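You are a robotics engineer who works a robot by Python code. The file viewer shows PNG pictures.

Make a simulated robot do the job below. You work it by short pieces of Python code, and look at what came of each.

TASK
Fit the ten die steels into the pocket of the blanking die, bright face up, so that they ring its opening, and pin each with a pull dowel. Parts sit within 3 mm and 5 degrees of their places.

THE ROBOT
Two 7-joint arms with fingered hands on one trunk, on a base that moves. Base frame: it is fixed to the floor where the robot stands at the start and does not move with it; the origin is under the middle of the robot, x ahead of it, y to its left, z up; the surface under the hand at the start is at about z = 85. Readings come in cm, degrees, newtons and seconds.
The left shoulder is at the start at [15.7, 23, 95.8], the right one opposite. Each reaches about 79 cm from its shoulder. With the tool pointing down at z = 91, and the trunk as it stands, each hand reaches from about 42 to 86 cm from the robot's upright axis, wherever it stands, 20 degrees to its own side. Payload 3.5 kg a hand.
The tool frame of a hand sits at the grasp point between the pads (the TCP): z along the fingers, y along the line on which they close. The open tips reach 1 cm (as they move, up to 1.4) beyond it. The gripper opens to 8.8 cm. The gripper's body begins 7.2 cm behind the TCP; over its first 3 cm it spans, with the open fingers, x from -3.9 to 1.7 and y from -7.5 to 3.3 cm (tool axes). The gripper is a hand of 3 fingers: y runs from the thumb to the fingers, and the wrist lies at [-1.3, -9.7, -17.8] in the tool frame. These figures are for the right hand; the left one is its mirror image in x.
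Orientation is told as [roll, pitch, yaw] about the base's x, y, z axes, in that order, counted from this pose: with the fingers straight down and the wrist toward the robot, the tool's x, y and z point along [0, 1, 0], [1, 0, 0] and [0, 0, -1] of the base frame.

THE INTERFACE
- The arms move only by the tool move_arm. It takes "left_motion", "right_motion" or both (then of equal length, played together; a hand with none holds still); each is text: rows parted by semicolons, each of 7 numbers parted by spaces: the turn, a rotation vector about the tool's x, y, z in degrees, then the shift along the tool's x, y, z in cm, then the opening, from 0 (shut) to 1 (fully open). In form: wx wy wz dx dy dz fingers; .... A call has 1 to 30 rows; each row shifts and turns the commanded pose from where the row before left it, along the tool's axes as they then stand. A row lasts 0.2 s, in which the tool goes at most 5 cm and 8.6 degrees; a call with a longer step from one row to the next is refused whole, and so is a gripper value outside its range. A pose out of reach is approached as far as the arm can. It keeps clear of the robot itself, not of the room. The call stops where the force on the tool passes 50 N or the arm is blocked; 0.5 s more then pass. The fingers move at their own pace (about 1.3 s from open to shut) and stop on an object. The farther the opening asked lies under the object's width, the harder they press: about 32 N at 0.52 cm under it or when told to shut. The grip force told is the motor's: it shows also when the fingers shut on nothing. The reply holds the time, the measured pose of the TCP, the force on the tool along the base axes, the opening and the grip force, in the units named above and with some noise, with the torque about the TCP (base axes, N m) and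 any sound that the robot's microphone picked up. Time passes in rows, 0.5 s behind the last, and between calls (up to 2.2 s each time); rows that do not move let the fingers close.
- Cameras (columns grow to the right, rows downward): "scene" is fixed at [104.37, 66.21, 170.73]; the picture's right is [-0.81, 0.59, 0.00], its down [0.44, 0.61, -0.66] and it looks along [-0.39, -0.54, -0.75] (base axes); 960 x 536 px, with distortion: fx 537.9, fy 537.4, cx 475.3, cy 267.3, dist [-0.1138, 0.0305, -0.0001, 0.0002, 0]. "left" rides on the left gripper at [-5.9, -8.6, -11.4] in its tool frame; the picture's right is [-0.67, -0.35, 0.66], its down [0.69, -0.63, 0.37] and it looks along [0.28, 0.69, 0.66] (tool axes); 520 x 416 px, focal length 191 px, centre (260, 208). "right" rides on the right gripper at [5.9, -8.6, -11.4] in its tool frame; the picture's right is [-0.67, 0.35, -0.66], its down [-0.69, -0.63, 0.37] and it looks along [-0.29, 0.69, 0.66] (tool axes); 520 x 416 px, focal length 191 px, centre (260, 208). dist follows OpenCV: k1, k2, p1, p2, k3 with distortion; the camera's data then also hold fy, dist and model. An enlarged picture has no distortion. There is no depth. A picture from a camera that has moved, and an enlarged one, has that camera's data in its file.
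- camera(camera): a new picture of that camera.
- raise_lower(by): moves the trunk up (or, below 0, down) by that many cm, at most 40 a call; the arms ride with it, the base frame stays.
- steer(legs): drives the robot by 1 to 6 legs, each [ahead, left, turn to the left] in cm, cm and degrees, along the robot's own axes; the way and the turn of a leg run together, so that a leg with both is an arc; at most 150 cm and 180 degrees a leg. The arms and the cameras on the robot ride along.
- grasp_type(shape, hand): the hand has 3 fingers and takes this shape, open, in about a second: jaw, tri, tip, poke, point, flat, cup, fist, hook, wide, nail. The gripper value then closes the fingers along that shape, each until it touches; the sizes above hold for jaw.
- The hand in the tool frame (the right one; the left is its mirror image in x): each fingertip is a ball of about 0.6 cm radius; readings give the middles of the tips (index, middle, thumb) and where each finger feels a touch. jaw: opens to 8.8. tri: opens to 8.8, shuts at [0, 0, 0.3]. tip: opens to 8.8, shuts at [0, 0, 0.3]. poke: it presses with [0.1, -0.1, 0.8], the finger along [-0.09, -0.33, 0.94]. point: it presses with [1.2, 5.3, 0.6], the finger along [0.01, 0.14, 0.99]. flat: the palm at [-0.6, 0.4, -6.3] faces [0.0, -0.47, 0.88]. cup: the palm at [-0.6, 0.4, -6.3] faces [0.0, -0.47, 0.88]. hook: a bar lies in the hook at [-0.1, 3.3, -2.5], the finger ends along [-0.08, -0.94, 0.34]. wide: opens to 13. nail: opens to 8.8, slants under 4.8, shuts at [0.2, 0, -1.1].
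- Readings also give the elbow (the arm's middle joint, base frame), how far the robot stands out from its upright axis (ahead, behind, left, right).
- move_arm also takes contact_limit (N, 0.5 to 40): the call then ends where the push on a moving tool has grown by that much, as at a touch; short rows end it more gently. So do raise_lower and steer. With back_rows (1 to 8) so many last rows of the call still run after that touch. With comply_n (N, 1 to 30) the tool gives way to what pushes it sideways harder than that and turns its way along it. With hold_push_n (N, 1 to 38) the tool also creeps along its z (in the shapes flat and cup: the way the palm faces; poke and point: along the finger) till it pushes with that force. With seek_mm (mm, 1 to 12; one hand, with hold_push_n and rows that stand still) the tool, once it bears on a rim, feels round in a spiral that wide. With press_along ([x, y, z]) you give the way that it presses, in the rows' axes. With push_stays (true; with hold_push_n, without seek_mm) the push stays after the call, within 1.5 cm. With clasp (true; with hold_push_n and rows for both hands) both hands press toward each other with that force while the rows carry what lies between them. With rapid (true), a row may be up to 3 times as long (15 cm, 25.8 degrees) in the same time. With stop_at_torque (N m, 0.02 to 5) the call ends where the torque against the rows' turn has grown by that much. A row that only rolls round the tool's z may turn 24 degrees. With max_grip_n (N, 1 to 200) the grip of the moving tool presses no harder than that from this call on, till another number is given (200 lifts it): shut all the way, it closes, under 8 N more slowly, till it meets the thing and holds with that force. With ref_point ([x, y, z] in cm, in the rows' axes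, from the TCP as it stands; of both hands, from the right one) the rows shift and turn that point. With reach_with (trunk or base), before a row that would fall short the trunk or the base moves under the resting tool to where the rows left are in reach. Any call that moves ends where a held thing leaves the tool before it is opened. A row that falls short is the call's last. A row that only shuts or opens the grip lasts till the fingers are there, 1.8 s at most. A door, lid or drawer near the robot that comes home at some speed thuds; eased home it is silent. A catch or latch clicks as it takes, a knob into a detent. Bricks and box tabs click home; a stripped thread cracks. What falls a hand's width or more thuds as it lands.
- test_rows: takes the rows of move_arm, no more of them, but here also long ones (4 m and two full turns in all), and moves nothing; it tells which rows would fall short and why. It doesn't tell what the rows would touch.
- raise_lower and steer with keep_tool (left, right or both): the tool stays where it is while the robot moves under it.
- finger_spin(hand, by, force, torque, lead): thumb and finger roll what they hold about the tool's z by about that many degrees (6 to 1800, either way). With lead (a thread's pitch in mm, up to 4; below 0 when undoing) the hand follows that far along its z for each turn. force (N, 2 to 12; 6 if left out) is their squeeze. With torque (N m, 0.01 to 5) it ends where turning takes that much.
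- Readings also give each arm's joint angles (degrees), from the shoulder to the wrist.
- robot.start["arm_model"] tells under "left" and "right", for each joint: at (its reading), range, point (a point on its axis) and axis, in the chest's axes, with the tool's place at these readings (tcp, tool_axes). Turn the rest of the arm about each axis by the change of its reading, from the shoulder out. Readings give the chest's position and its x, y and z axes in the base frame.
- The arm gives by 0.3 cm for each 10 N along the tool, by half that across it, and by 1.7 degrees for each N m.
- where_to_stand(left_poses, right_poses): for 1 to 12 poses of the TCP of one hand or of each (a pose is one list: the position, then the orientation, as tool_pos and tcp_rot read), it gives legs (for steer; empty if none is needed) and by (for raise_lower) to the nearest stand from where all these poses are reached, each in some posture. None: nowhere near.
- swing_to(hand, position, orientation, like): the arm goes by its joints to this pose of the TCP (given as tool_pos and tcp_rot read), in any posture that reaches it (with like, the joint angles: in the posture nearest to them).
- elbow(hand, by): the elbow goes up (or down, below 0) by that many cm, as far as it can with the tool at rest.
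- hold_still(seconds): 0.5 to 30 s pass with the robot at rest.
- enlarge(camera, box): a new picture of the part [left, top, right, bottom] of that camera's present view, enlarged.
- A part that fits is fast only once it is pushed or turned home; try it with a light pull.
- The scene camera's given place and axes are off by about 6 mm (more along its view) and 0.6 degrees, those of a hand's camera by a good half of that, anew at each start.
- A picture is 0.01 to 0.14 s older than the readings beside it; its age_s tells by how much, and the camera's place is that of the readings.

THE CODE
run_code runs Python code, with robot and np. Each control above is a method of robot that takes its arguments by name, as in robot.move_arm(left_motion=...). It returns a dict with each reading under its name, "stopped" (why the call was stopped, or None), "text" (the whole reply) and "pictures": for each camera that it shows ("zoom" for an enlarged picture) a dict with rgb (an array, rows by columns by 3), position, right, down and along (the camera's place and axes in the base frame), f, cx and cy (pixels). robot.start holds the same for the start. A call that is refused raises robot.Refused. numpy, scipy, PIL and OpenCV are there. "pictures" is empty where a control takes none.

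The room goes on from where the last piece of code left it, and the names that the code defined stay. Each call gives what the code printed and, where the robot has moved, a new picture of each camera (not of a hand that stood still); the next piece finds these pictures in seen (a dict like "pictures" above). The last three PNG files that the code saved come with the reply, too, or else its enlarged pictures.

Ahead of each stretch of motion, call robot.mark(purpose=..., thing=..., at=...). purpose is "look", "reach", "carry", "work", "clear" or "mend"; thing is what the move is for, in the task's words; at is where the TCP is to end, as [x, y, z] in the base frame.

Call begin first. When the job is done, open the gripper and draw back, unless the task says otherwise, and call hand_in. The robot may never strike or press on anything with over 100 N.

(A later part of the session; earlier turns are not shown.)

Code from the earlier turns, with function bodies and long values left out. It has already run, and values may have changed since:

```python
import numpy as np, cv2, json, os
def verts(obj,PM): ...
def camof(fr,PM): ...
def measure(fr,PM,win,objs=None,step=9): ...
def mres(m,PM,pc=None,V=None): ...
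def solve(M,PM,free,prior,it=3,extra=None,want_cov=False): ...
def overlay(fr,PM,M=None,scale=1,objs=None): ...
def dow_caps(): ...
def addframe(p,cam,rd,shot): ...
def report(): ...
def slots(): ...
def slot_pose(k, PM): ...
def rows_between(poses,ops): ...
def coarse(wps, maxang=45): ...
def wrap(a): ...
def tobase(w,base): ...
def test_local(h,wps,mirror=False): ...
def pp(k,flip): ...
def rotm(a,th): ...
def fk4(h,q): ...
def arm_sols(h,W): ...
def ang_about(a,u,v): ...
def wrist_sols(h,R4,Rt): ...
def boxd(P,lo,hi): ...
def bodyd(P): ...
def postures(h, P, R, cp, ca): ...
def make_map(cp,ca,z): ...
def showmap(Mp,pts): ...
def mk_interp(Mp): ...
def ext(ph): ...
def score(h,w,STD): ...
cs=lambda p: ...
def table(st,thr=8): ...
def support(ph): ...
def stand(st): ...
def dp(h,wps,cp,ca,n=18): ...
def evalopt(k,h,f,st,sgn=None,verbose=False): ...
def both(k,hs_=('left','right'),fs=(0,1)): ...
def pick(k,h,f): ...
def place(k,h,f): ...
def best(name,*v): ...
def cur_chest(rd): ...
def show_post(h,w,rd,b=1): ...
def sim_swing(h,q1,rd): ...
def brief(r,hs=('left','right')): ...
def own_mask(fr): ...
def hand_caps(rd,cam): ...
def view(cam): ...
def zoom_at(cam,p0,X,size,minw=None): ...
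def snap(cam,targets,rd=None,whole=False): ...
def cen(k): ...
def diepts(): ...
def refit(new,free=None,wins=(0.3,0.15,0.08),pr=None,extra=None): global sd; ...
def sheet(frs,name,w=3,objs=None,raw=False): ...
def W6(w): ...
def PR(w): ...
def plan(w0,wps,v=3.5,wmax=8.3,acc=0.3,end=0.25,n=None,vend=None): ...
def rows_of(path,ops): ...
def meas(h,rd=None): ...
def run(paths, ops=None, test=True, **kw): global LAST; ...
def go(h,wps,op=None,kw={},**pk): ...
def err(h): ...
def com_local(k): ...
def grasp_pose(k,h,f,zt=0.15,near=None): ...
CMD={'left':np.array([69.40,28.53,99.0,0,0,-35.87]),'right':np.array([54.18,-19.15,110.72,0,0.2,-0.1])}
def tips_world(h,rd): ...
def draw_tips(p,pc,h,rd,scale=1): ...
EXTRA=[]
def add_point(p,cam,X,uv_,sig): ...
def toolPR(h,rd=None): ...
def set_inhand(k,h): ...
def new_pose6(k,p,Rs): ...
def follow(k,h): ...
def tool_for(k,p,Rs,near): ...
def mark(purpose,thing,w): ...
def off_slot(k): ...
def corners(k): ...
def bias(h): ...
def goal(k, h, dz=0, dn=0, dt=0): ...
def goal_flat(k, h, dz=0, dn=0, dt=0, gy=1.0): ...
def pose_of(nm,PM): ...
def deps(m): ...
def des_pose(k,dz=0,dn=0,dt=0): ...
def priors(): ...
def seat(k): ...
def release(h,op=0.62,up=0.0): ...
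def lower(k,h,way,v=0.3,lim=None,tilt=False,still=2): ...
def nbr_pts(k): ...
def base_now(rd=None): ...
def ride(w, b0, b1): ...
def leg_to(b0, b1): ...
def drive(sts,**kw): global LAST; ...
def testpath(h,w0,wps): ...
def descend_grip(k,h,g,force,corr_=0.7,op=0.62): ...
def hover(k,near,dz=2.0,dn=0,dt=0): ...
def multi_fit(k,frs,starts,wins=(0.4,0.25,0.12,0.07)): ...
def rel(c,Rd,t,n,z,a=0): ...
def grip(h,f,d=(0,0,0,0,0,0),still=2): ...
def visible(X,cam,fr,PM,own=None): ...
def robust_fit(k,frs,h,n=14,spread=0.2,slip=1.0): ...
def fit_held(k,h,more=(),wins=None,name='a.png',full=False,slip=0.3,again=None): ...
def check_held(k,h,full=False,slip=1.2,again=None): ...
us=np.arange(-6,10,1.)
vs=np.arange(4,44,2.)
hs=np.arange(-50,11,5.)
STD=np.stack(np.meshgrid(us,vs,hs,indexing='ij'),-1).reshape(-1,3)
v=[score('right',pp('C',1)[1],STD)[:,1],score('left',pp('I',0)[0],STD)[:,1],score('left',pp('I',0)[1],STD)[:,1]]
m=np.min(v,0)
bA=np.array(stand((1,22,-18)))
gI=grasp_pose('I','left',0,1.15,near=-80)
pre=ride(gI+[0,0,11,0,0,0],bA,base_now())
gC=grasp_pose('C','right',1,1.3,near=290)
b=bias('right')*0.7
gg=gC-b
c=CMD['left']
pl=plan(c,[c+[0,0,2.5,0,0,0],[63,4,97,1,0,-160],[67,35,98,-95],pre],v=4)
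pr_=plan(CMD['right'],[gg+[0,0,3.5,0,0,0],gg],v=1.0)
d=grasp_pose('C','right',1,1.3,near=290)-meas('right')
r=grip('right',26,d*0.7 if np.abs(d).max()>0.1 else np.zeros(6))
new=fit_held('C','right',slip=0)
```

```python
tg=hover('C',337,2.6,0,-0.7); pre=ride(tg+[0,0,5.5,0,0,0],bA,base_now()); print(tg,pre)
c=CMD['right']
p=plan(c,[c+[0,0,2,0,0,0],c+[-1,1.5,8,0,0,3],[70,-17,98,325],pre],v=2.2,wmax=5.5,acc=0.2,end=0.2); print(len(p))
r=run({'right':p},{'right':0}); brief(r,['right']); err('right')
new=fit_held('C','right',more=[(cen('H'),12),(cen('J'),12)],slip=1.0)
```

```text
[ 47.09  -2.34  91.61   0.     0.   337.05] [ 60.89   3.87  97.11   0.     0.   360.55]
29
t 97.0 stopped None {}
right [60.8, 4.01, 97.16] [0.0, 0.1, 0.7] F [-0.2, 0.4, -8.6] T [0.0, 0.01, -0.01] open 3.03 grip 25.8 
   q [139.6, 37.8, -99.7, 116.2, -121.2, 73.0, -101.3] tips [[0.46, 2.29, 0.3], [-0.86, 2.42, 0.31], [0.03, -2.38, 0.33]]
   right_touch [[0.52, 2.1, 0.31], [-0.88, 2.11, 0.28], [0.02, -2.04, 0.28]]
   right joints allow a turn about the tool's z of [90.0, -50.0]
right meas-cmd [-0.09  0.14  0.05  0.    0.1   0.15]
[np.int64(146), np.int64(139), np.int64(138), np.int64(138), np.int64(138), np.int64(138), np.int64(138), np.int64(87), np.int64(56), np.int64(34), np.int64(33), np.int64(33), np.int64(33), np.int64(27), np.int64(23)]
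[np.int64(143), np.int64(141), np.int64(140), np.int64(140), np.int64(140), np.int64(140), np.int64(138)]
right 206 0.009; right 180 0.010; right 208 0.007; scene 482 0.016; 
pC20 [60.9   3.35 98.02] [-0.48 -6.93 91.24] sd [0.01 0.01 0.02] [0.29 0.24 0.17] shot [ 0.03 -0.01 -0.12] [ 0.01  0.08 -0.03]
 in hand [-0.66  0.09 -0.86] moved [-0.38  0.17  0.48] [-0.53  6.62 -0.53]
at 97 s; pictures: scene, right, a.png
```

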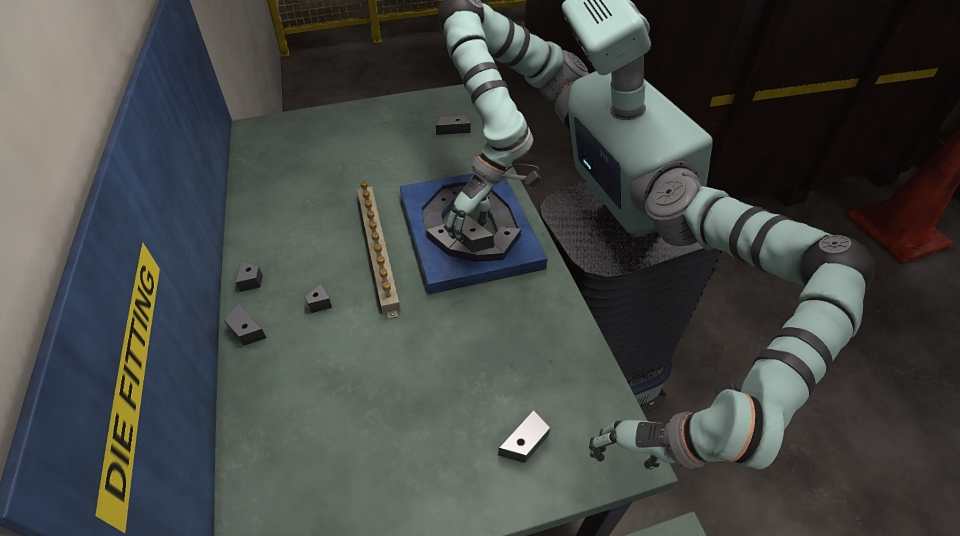

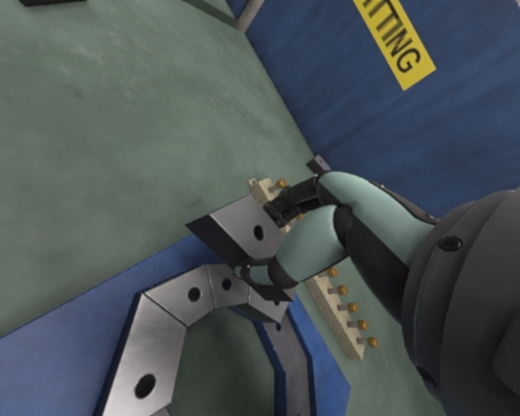

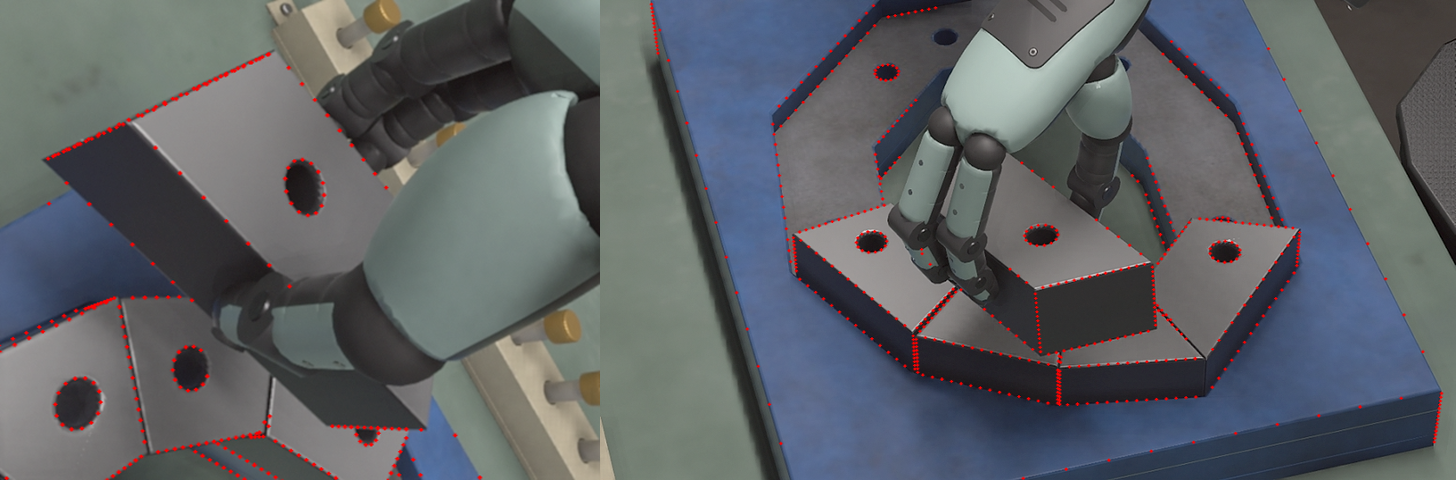

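```python
r=drive([(1,22,-18)],contact_limit=25); brief(r)
new=check_held('C','right',slip=0.8)
```

```text
left meas-pred [ 0.01 -0.31 -0.2  -0.4  -0.1  -0.21]
right meas-pred [-0.05 -0.22  0.01  0.    0.    0.05]
legs [[-12.1, 6.5, -23.5]] stand [ 1.06 22.17] -17.799999999999997 gap 12.5
t 101.3 stopped None {}
left [75.35, 40.42, 97.79] [-0.4, -0.1, -77.8] F [0.0, 0.1, -0.1] T [0.01, 0.0, -0.03] open 5.57 grip 0.1 
   q [71.6, 123.6, -74.8, 84.3, -50.2, 77.8, 86.6] tips [[-0.5, 3.31, 0.44], [0.96, 3.29, 0.44], [-0.03, -3.45, 0.34]]
right [47.24, -2.28, 97.12] [0.0, 0.0, -22.7] F [-0.5, -0.7, -9.4] T [0.0, -0.03, -0.01] open 3.03 grip 26.2 
   q [139.5, 37.9, -99.7, 116.3, -121.2, 72.9, -101.3] tips [[0.46, 2.29, 0.3], [-0.86, 2.42, 0.31], [-0.06, -2.37, 0.27]]
   right_touch [[0.5, 2.01, 0.25], [-0.93, 2.1, 0.31], [-0.15, -2.08, 0.26]]
[np.int64(142), np.int64(142), np.int64(139), np.int64(139), np.int64(139), np.int64(139), np.int64(139), np.int64(138), np.int64(138), np.int64(138), np.int64(65), np.int64(57), np.int64(55), np.int64(53), np.int64(51)]
[np.int64(144), np.int64(144), np.int64(142), np.int64(142), np.int64(141), np.int64(141), np.int64(136)]
right 228 0.015; right 55 0.013; right 263 0.014; scene 427 0.018; 
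pC21 [47.03 -2.92 97.99] [-0.51 -7.18 68.76] sd [0.01 0.01 0.01] [0.27 0.16 0.12] shot [-0.04  0.02 -0.03] [0.05 0.09 0.06]
 in hand [-0.67  0.06 -0.87] moved [-0.01 -0.04 -0.01] [ 0.07  0.26 -0.92]
C off its place (t,n,z) [-0.98 -0.25  7.64] turn [-0.4  -7.19  1.69]
bottom corners off (t,n,z)
 [[-0.61 -0.4   7.08]
 [-0.7  -0.1   8.32]
 [-0.57 -0.15  8.16]
 [-0.5  -0.37  7.21]]
at 101 s; pictures: scene, right, left, a.png
```

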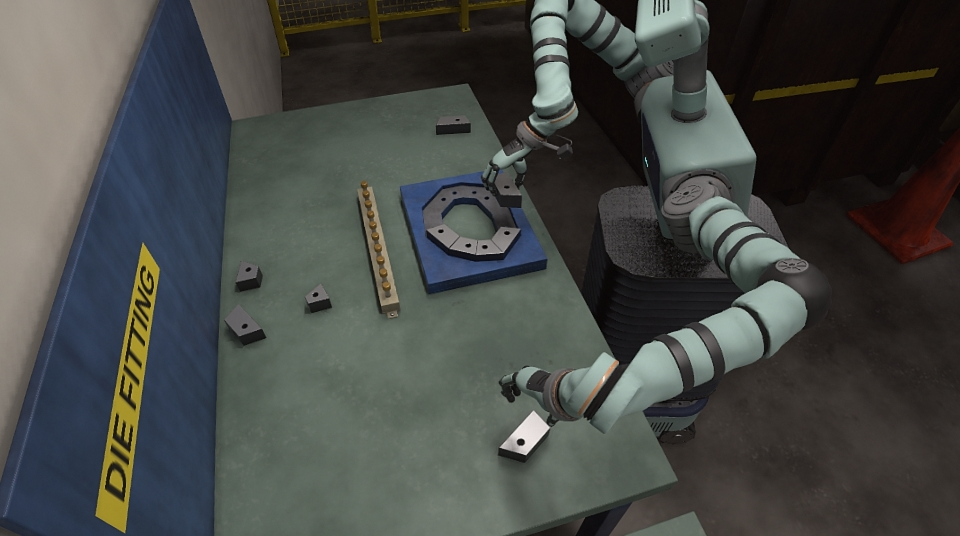

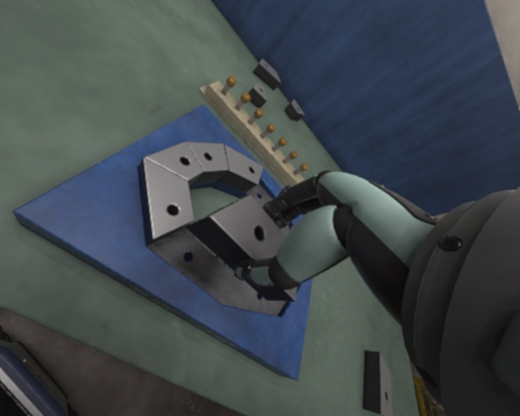

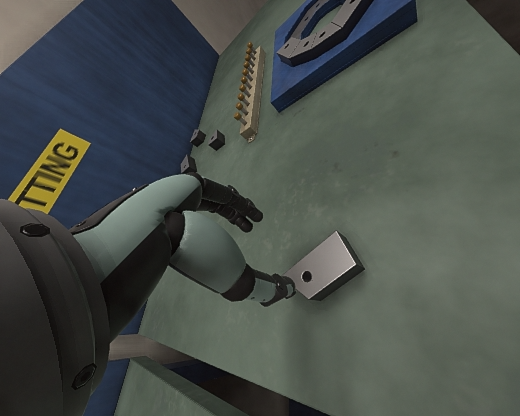

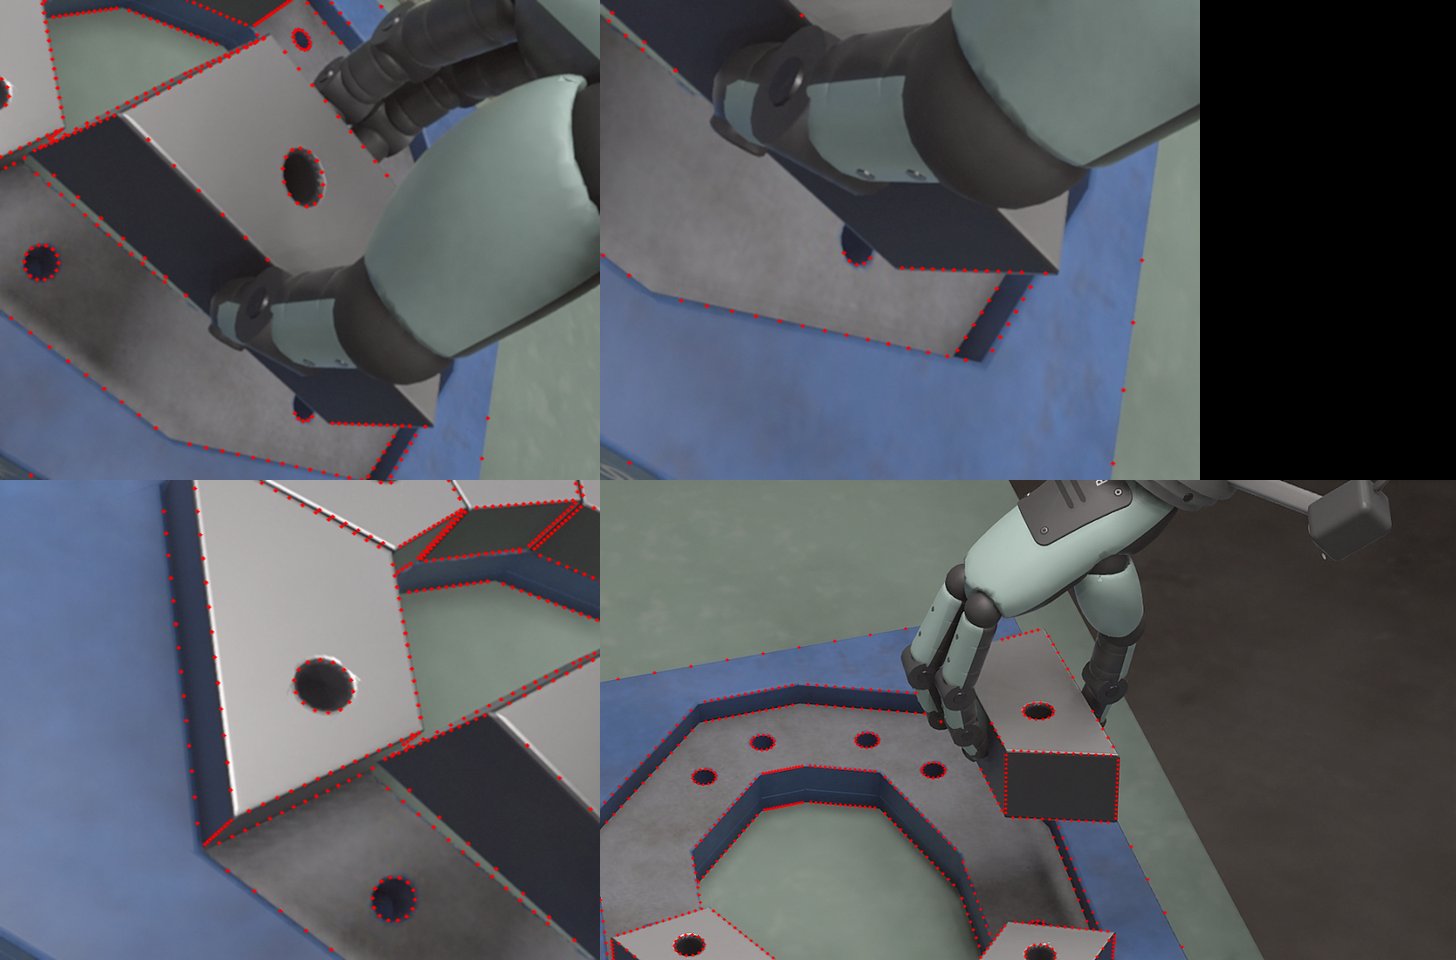

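```python
r=lower('C','right',[(4.0,-0.1,-0.7),(1.7,-0.1,-0.45)],v=0.9,tilt=True,still=0)
new=check_held('C','right',slip=0.5)
```

```text
t 103.6 stopped None {}
right [47.4, -1.76, 90.97] [-7.1, 0.6, -24.3] F [-0.2, -0.1, -8.4] T [0.04, -0.03, -0.01] open 3.04 grip 26.2 
   q [137.9, 27.4, -105.2, 113.6, -126.5, 76.3, -96.4] tips [[0.46, 2.29, 0.3], [-0.86, 2.42, 0.31], [0.05, -2.35, 0.31]]
   right_touch [[0.52, 2.08, 0.37], [-0.88, 1.99, 0.28], [-0.04, -2.09, 0.33]]
   right joints allow a turn about the tool's z of [40.0, -60.0]
right meas-cmd [ 0.07 -0.13 -0.09  0.09  0.28  0.16]
[np.int64(130), np.int64(130), np.int64(130), np.int64(130), np.int64(130), np.int64(130), np.int64(130), np.int64(130), np.int64(130), np.int64(129), np.int64(127), np.int64(127), np.int64(48), np.int64(46), np.int64(42)]
[np.int64(130), np.int64(130), np.int64(129), np.int64(128), np.int64(127), np.int64(127), np.int64(126)]
right 191 0.014; right 58 0.016; right 302 0.014; scene 571 0.013; 
pC22 [47.16 -2.28 91.99] [-0.35 -0.56 65.03] sd [0.01 0.01 0.02] [0.26 0.21 0.13] shot [ 0.04 -0.01  0.05] [0.11 0.14 0.09]
 in hand [-0.7  -0.01 -0.94] moved [-0.02 -0.07 -0.07] [-0.35  0.48  2.17]
C off its place (t,n,z) [-0.35 -0.12  1.65] turn [-0.36 -0.55 -2.  ]
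bottom corners off (t,n,z)
 [[-0.24  0.02  1.59]
 [-0.25 -0.33  1.69]
 [-0.39 -0.27  1.7 ]
 [-0.39 -0.01  1.62]]
at 104 s; pictures: scene, right, a.png
```

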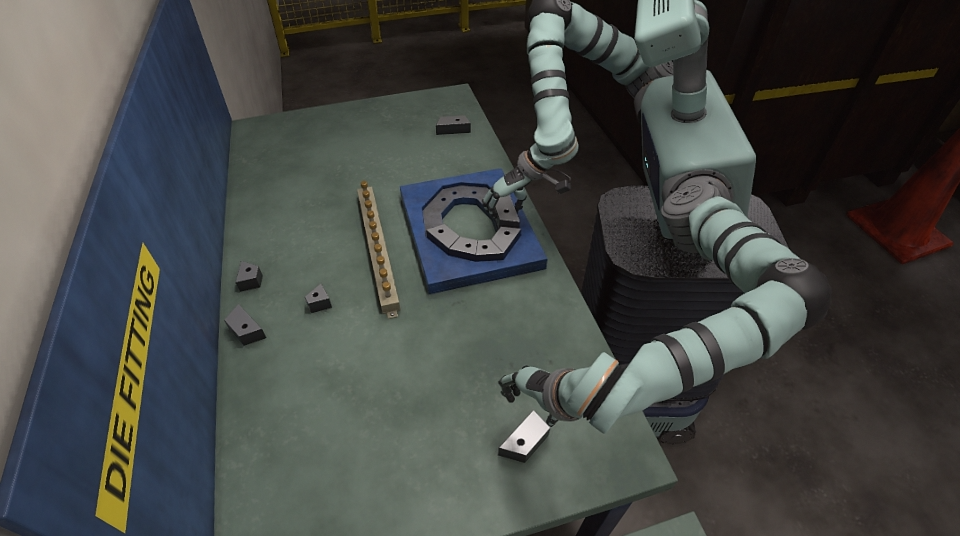

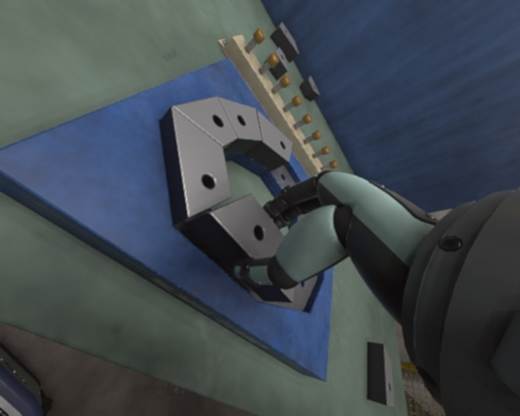

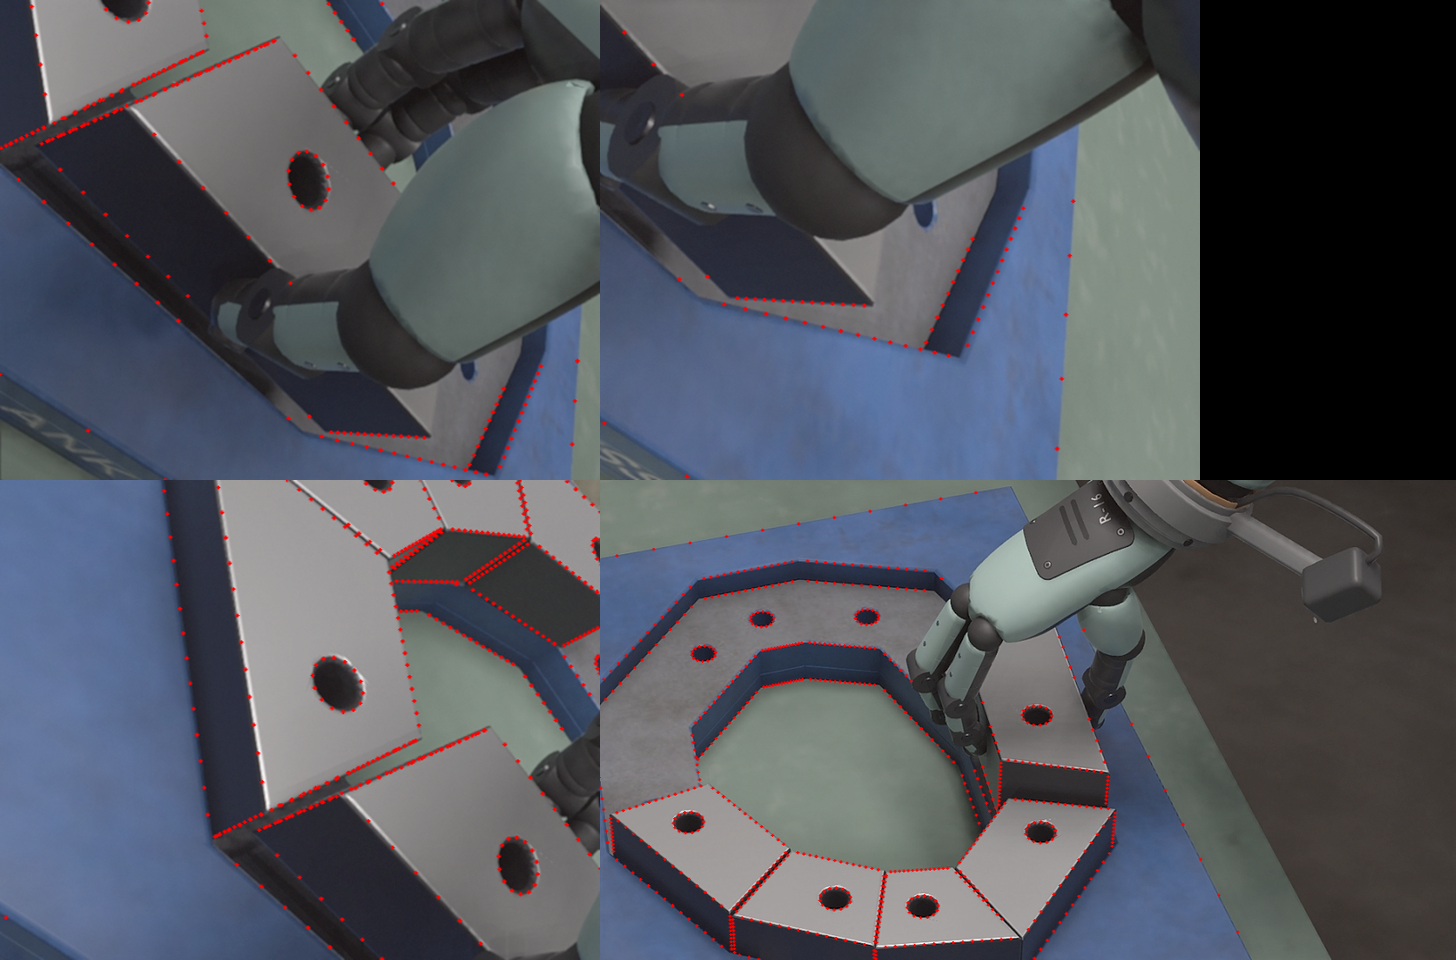

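```python
r=lower('C','right',[(1.35,-0.16,-0.25),(0.4,-0.1,-0.12),(0.15,0.02,-0.03),(-0.25,0.04,0.0)])
new=check_held('C','right',slip=0.1)
```

```text
t 105.9 stopped None {}
right [47.32, -1.5, 89.25] [-7.3, 0.3, -22.6] F [1.8, -1.0, -2.0] T [0.03, 0.07, -0.08] open 3.05 grip 25.7 
   q [136.3, 25.9, -106.2, 114.0, -129.6, 75.3, -94.4] tips [[0.46, 2.29, 0.3], [-0.95, 2.35, 0.3], [-0.1, -2.44, 0.2]]
   left_mean force [0.14, -0.25, -0.11]
   right_mean force [2.57, -1.67, -1.7]
   right_touch [[0.45, 2.1, 0.27], [-0.98, 2.12, 0.36], [-0.06, -2.21, 0.23]]
   right joints allow a turn about the tool's z of [40.0, -60.0]
right meas-cmd [ 0.02 -0.26  0.09 -0.11 -0.02 -0.14]
[np.int64(110), np.int64(109), np.int64(108), np.int64(108), np.int64(108), np.int64(108), np.int64(108), np.int64(108), np.int64(108), np.int64(108), np.int64(108), np.int64(108), np.int64(108), np.int64(108), np.int64(108)]
[np.int64(109), np.int64(108), np.int64(108), np.int64(108), np.int64(108), np.int64(108), np.int64(107)]
right 177 0.012; right 63 0.013; right 323 0.012; scene 576 0.014; 
pC23 [47.14 -2.02 90.35] [-0.1   0.44 67.45] sd [0.01 0.01 0.02] [0.32 0.23 0.15] shot [ 0.05 -0.04 -0.03] [-0.02  0.15 -0.03]
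 in hand [-0.69  0.03 -1.02] moved [ 0.01  0.04 -0.08] [ 0.46 -0.8  -0.77]
C off its place (t,n,z) [-0.12  0.01  0.01] turn [-0.11  0.44  0.42]
bottom corners off (t,n,z)
 [[-0.15 -0.03  0.04]
 [-0.15  0.04 -0.04]
 [-0.13  0.03 -0.02]
 [-0.12 -0.03  0.04]]
at 106 s; pictures: scene, right, a.png
```

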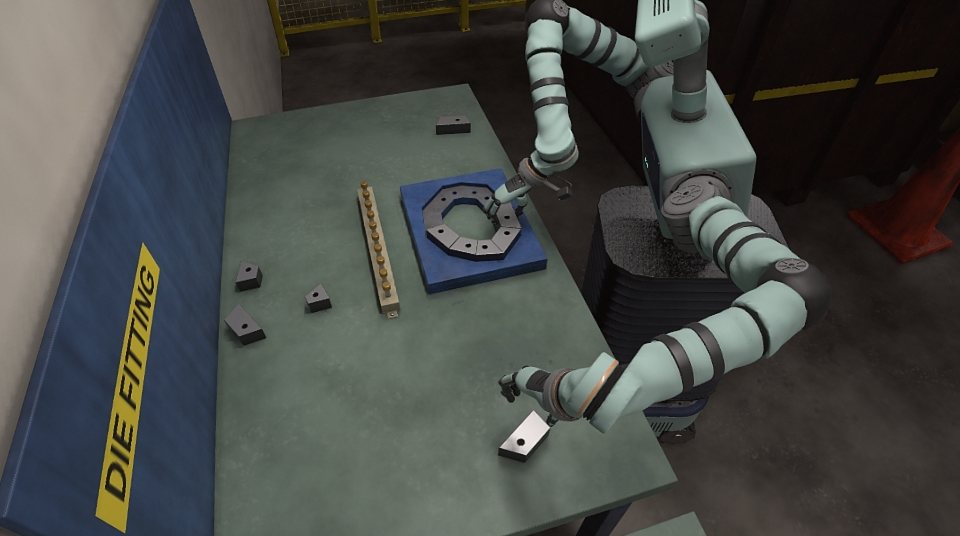

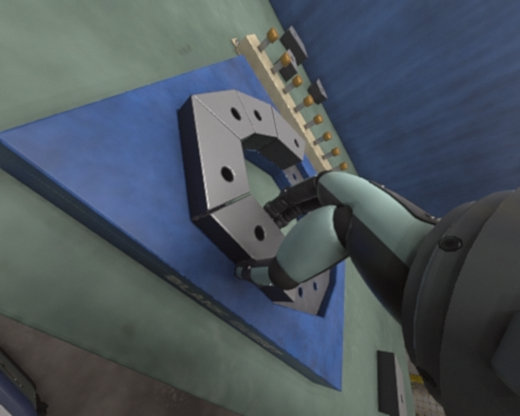

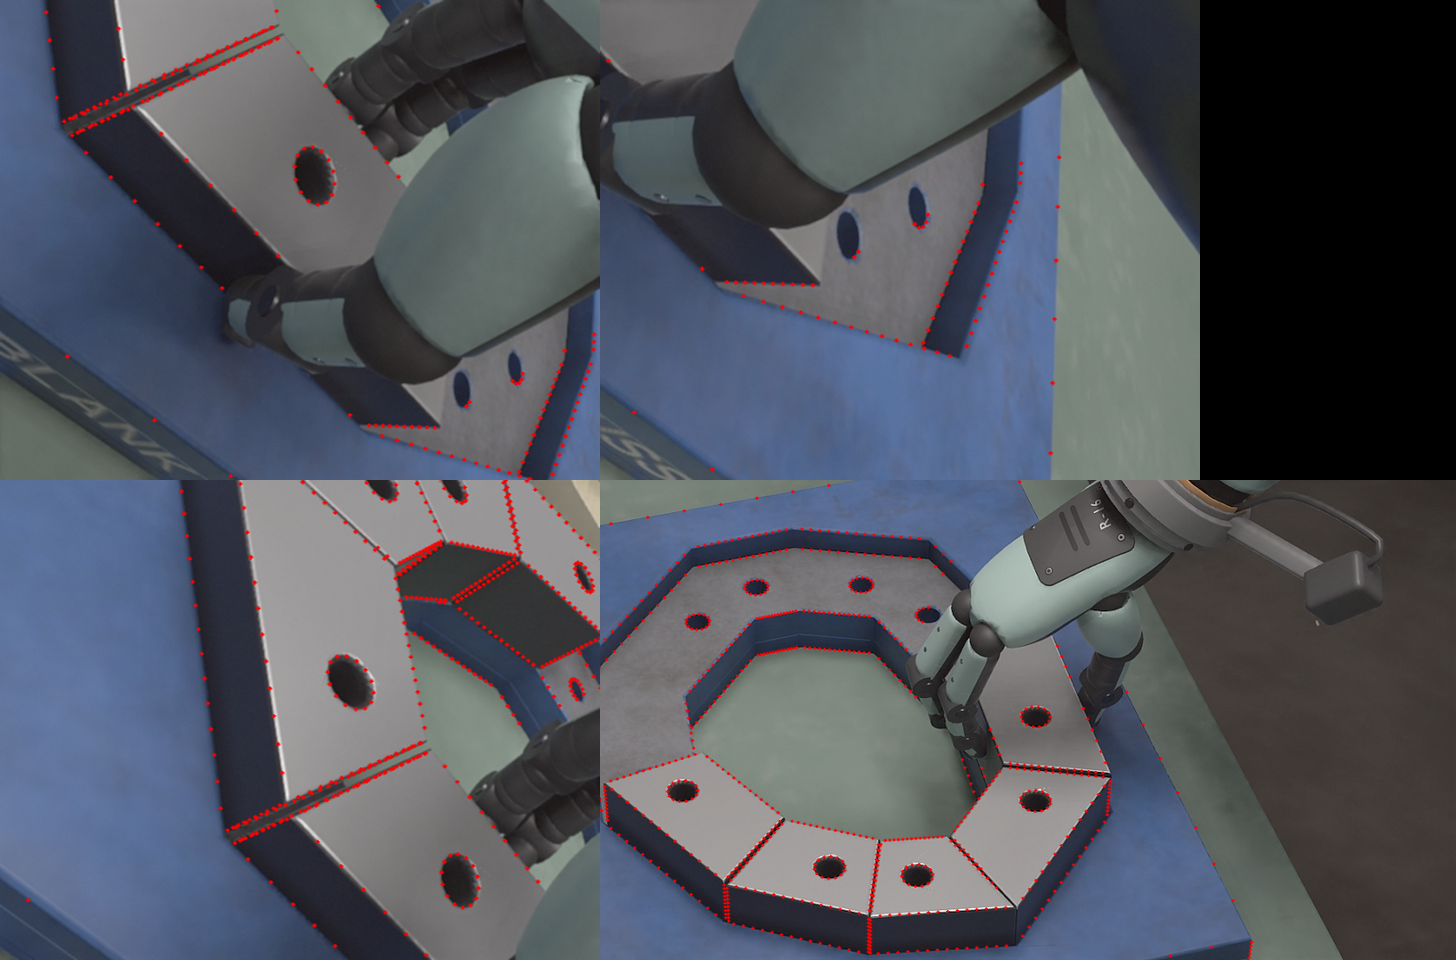

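```python
def nudge(k,h,t,n,a=0,lift=0.22,settle=0.0):
    pd,Rd=des_pose(k); c=CMD[h]
    p=np.array([c,rel(c,Rd,0,0,lift),rel(c,Rd,t*0.6,n*0.6,lift,a*0.6),rel(c,Rd,t,n,lift,a),rel(c,Rd,t,n,lift*0.5,a),rel(c,Rd,t,n,settle,a),rel(c,Rd,t,n,settle,a)])
    r=run({h:p},test=False); brief(r,[h]); return check_held(k,h,slip=0.1)
new=nudge('C','right',0.14,-0.05,-0.2,lift=0.25)
```

```text
t 107.2 stopped None {}
right [47.49, -1.26, 89.36] [-7.3, 0.2, -22.6] F [2.1, -1.3, -2.6] T [0.03, 0.12, -0.07] open 3.07 grip 26.2 
   q [136.4, 25.7, -106.2, 113.8, -129.6, 75.3, -94.4] tips [[0.46, 2.29, 0.3], [-0.95, 2.35, 0.3], [-0.1, -2.44, 0.2]]
   right_touch [[0.44, 2.15, 0.33], [-1.02, 2.14, 0.27], [-0.02, -2.23, 0.36]]
   right joints allow a turn about the tool's z of [40.0, -60.0]
[np.int64(106), np.int64(106), np.int64(105), np.int64(105), np.int64(103), np.int64(100), np.int64(100), np.int64(99), np.int64(99), np.int64(99), np.int64(99), np.int64(99), np.int64(98), np.int64(98), np.int64(98)]
[np.int64(106), np.int64(104), np.int64(102), np.int64(101), np.int64(101), np.int64(99), np.int64(98)]
right 174 0.014; right 72 0.020; right 316 0.012; scene 566 0.014; 
pC24 [47.22 -1.92 90.36] [-0.13  0.47 67.73] sd [0.01 0.01 0.02] [0.33 0.24 0.15] shot [ 0.12 -0.05 -0.02] [0.03 0.16 0.07]
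 in hand [-0.83 -0.   -0.9 ] moved [-0.14 -0.03  0.12] [ 0.04 -0.03 -0.29]
C off its place (t,n,z) [ 0.01 -0.02  0.02] turn [-0.13  0.47  0.7 ]
bottom corners off (t,n,z)
 [[-0.04 -0.09  0.05]
 [-0.04  0.03 -0.03]
 [ 0.01  0.01 -0.01]
 [ 0.01 -0.08  0.05]]
at 107 s; pictures: scene, a.png
```

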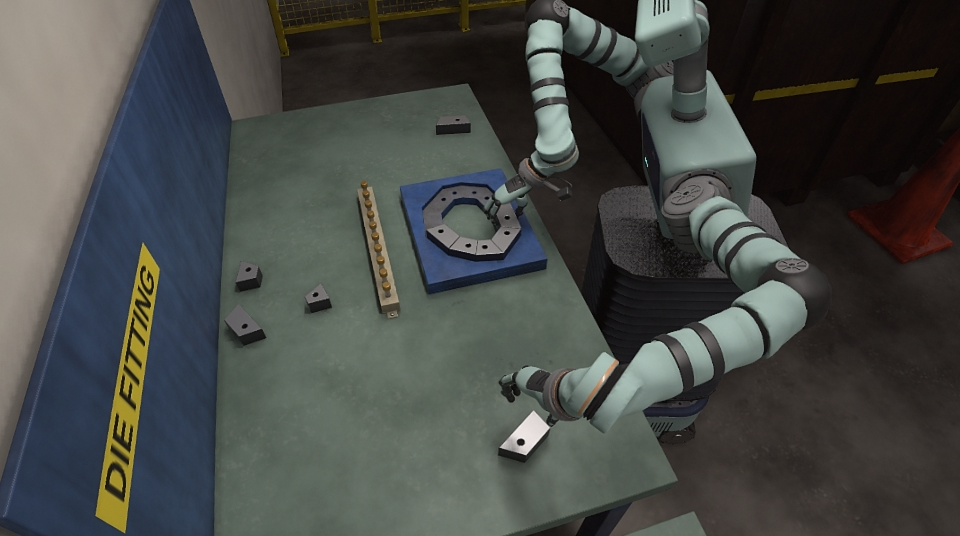

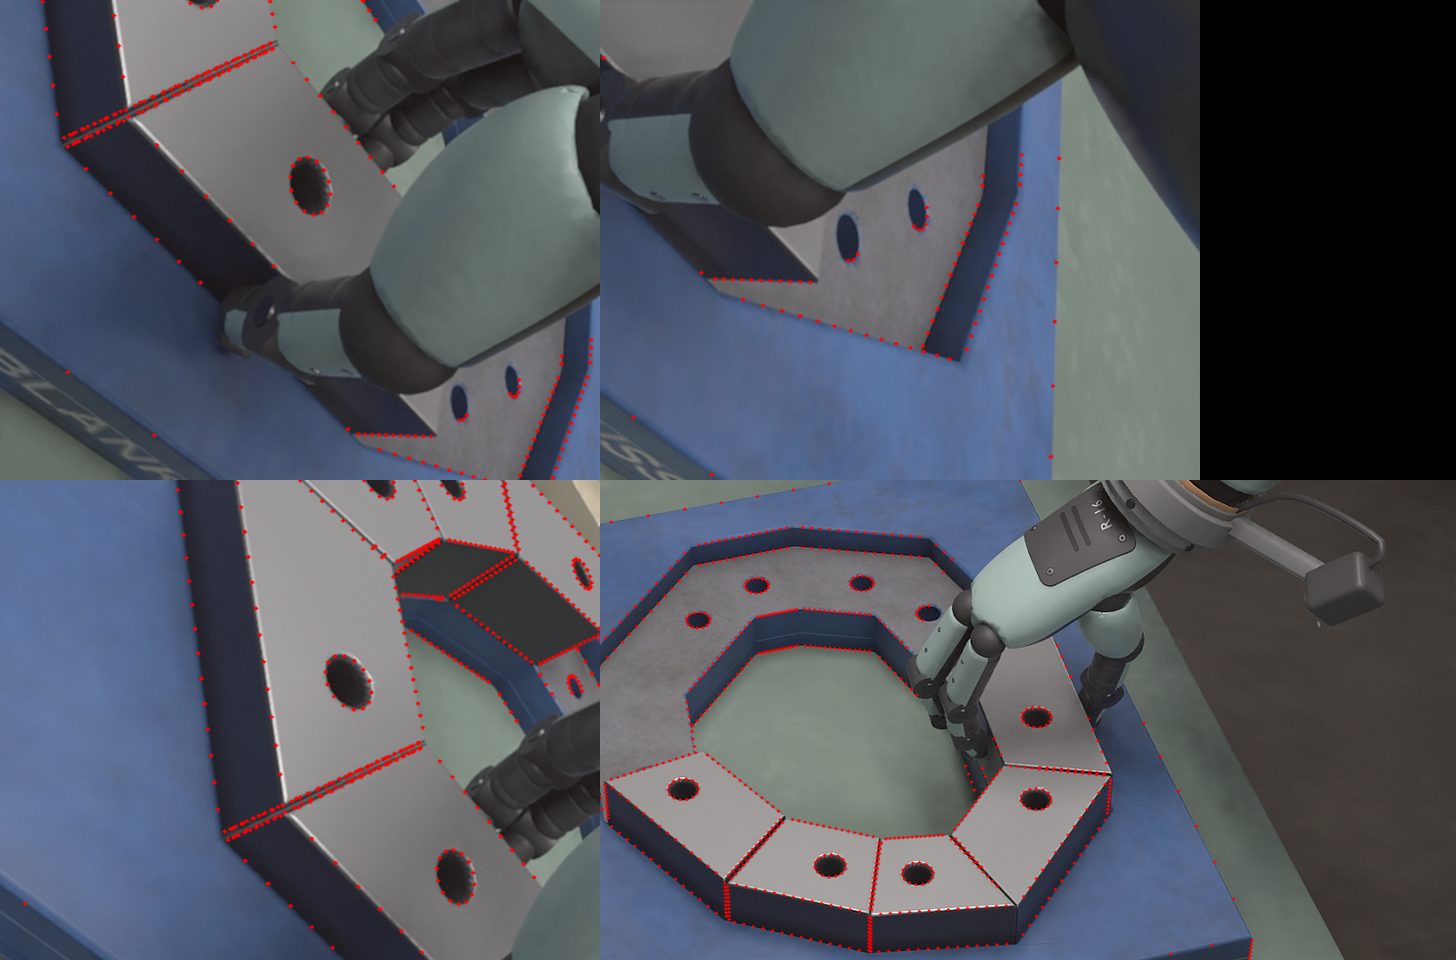

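```python
r=release('right',0.6); seat('C')
new=snap('left',[(cen('I'),14)]); refit(new,free=['tI','n%d'%new[0]['shot']])
park=ride([50,-38,103,0],np.zeros(3),base_now()); park[5]+=360; print(park)
gI=grasp_pose('I','left',0,1.3,near=-80); b=bias('left')*0.7; b[3:5]=0; gg=gI-b; print(gI,b)
c=CMD['right']; pr_=plan(c,[c+[0,0,2.5,0,0,0],[45,-8,97,-4,0,335],park],v=4)
pl=plan(CMD['left'],[gg+[0,0,3.5,0,0,0],gg],v=1.0); print(len(pl),len(pr_))
mark('reach','die steel',gI)
r=run({'left':pl,'right':pr_}); brief(r); print(meas('left')-gI)
new=snap('scene',[(cen('C'),9),(cen('I'),9)])+snap('left',[(cen('I'),13)]); refit(new,extra=EXTRA); [off_slot(k) for k in 'CH']; sheet(new,'b.png',w=2)
b=pp('I',0)[1]; c=CMD['left']
testpath('left',c,[c+[0,0,3,0,0,0],[66,30,95,-105],[52,5,96,-160],[b[0],b[1],95,-183],[b[0],b[1],89.3,-183]])
d=grasp_pose('I','left',0,1.3,near=-80)-meas('left'); print(d)
```

```text
left 99 0.013; 
[ 24.81 -40.21 103.     0.     0.   322.2 ]
[ 75.29  40.47  86.83   0.     0.   -77.73] [-0.   -0.23 -0.15  0.    0.   -0.15]
15 17
t 113.7 stopped None {}
left [75.16, 40.35, 86.83] [-0.3, -0.1, -77.8] F [0.1, 0.0, -0.9] T [0.01, 0.01, -0.01] open 5.57 grip 0.0 
   q [66.8, 117.7, -87.3, 86.9, -35.1, 59.8, 78.2] tips [[-0.5, 3.31, 0.44], [0.96, 3.29, 0.44], [-0.03, -3.45, 0.34]]
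right [24.86, -40.58, 103.08] [-0.1, 0.2, -37.8] F [-0.6, -0.7, 0.1] T [0.02, -0.03, 0.0] open 5.28 grip 0.0 
   q [140.2, 108.2, -113.1, 115.1, -111.1, 74.3, -165.8] tips [[0.48, 3.29, 0.3], [-0.95, 3.22, 0.34], [0.03, -3.4, 0.27]]
   left joints allow a turn about the tool's z of [300.0, -40.0]
   right joints allow a turn about the tool's z of [340.0, 0.0]
[-0.13 -0.12 -0.   -0.3  -0.1  -0.07]
scene 660 0.009; scene 61 0.018; left 59 0.013; 
C off its place (t,n,z) [ 0.03 -0.08  0.  ] turn [0.   0.   1.58]
H off its place (t,n,z) [0.02 0.02 0.  ] turn [ 0.    0.   -0.09]
24 1 every row is in reach
[ 0.15  0.03 -0.02  0.3   0.1   0.04]
at 114 s; pictures: scene, right, left, b.png
```

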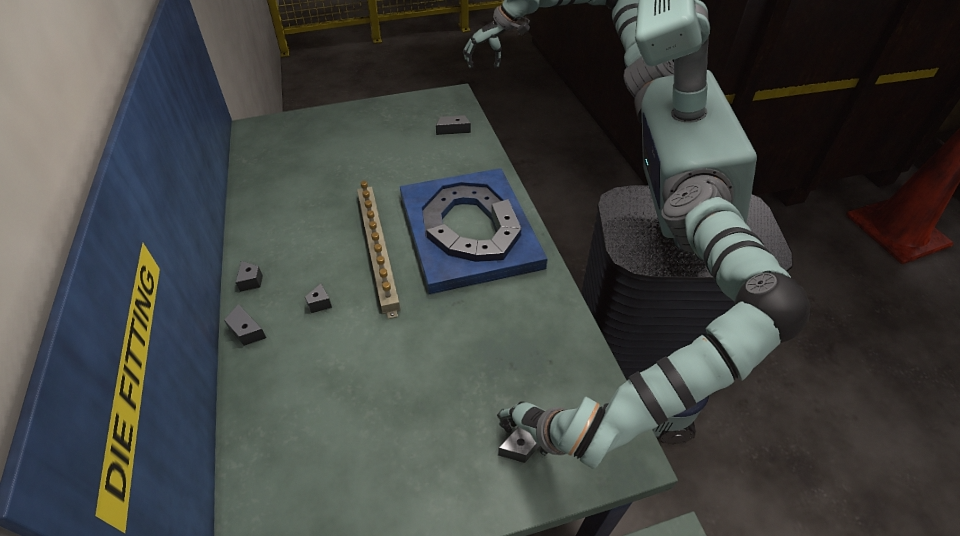

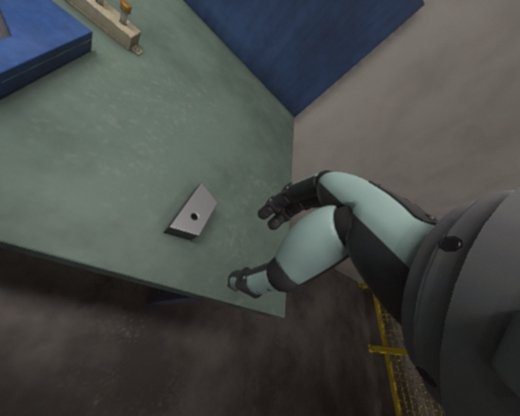

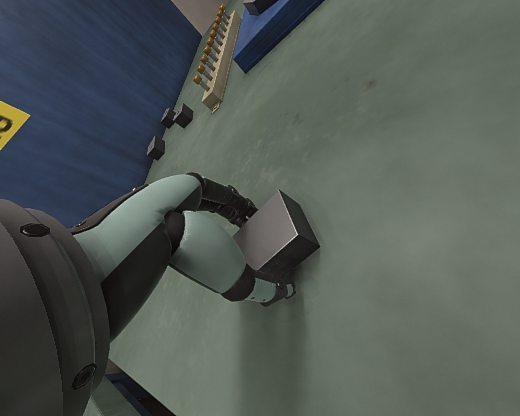

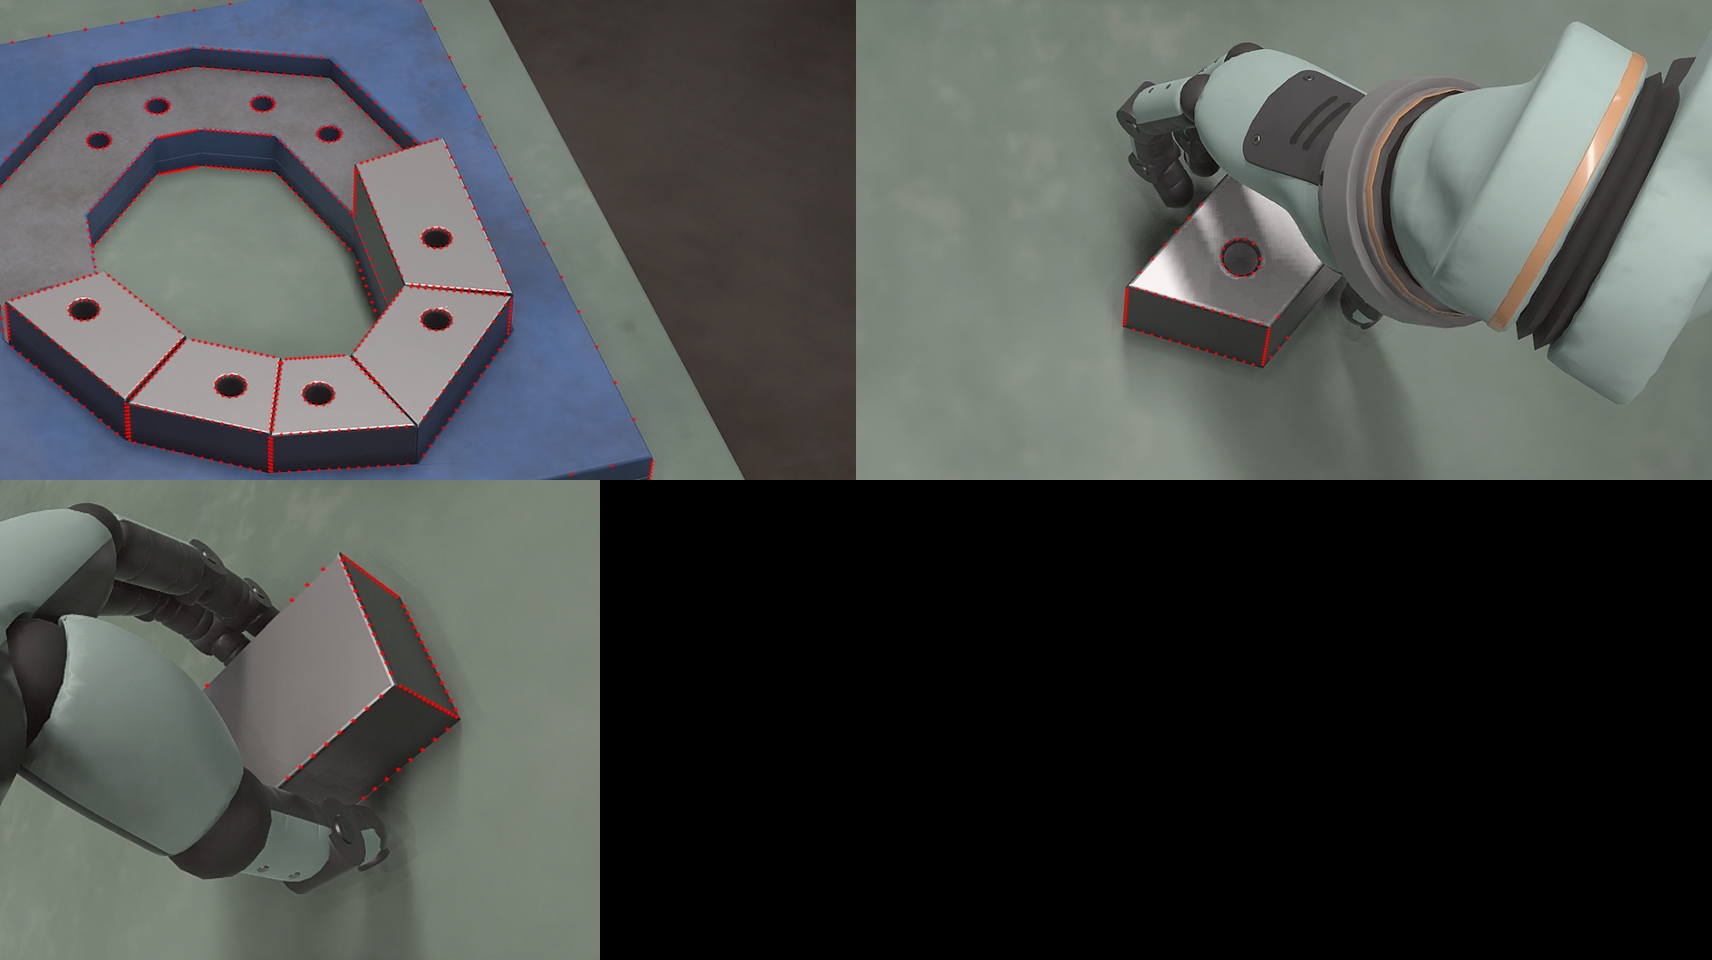

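```python
d[3:]=0
r=grip('left',26,d*0.8); brief(r,['left'])
set_inhand('I','left'); new=fit_held('I','left',slip=0)
tg=hover('I',-183,3.2,-0.1,-0.7); c=CMD['left']
p=plan(c,[c+[0,0,2,0,0,0],[71,34,92.5,-90],[58,14,96,-135],tg+[1,2.5,3.8,0,0,5],tg+[0,0,1.5,0,0,0],tg],v=1.9,wmax=4.5,acc=0.2,end=0.2); print(len(p))
r=run({'left':p},{'left':0}); brief(r,['left']); err('left')
new=check_held('I','left')
```

```text
t 115.6 stopped None {}
left [75.2, 40.27, 86.86] [-0.3, -0.1, -77.8] F [-0.6, -1.4, 0.4] T [-0.02, 0.01, -0.04] open 3.11 grip 26.0 
   q [66.8, 117.5, -87.2, 86.6, -35.3, 60.0, 78.2] tips [[-0.5, 2.22, 0.35], [1.04, 2.31, 0.28], [0.04, -2.54, 0.22]]
   left_mean force [-0.32, -1.57, -0.27]
   left_touch [[-0.41, 1.89, 0.3], [1.02, 1.9, 0.32], [0.06, -2.17, 0.18]]
   right_mean force [0.03, 0.22, 0.12]
   left joints allow a turn about the tool's z of [300.0, -40.0]
[np.int64(98), np.int64(98), np.int64(98), np.int64(98), np.int64(98), np.int64(98), np.int64(98), np.int64(98), np.int64(98), np.int64(98), np.int64(98), np.int64(98), np.int64(98), np.int64(98), np.int64(98)]
[np.int64(98), np.int64(98), np.int64(98), np.int64(98), np.int64(98), np.int64(98), np.int64(98)]
left 65 0.010; scene 57 0.013; 
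pI26 [75.09 40.34 88.13] [  -0.49   -0.25 -167.49] sd [0.02 0.03 0.07] [0.39 0.31 0.28] shot [-0.02  0.    0.01] [ 0.01  0.04 -0.02]
 in hand [-0.1  -0.09 -1.27] moved [ 0.01 -0.01 -0.01] [ 0.48 -0.25 -0.27]
40
t 125.6 stopped None {}
left [45.25, -10.6, 92.38] [0.0, -0.2, 176.8] F [0.1, -1.2, -7.0] T [0.0, 0.04, 0.01] open 2.91 grip 26.3 
   q [103.9, 34.6, -74.6, 75.4, -81.2, 103.5, 63.6] tips [[-0.51, 2.17, 0.29], [1.02, 2.23, 0.33], [0.03, -2.63, 0.32]]
   left_touch [[-0.51, 1.98, 0.3], [1.0, 1.92, 0.31], [-0.02, -2.34, 0.34]]
   left joints allow a turn about the tool's z of [280.0, -70.0]
left meas-cmd [-0.05 -0.45  0.13  0.   -0.2   0.03]
[np.int64(59), np.int64(59), np.int64(59), np.int64(59), np.int64(59), np.int64(59), np.int64(59), np.int64(59), np.int64(59), np.int64(59), np.int64(59), np.int64(35), np.int64(29), np.int64(23), np.int64(13)]
[np.int64(59), np.int64(59), np.int64(59), np.int64(59), np.int64(59), np.int64(59), np.int64(59)]
left 158 0.009; left 133 0.007; left 173 0.013; scene 165 0.011; 
pI27 [ 45.42 -10.46  93.5 ] [ 0.38 -2.41 86.56] sd [0.05 0.02 0.06] [0.39 0.37 0.34] shot [-0.02  0.01 -0.02] [ 0.02  0.   -0.08]
 in hand [-0.14 -0.16 -1.12] moved [-0.04 -0.07  0.14] [-0.77 -2.46  0.53]
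I off its place (t,n,z) [-1.11 -0.13  3.18] turn [ 0.37 -2.41 -0.51]
bottom corners off (t,n,z)
 [[-0.96 -0.07  2.99]
 [-0.96 -0.15  3.36]
 [-1.   -0.14  3.31]
 [-0.99 -0.09  3.04]]
at 126 s; pictures: scene, left, a.png
```

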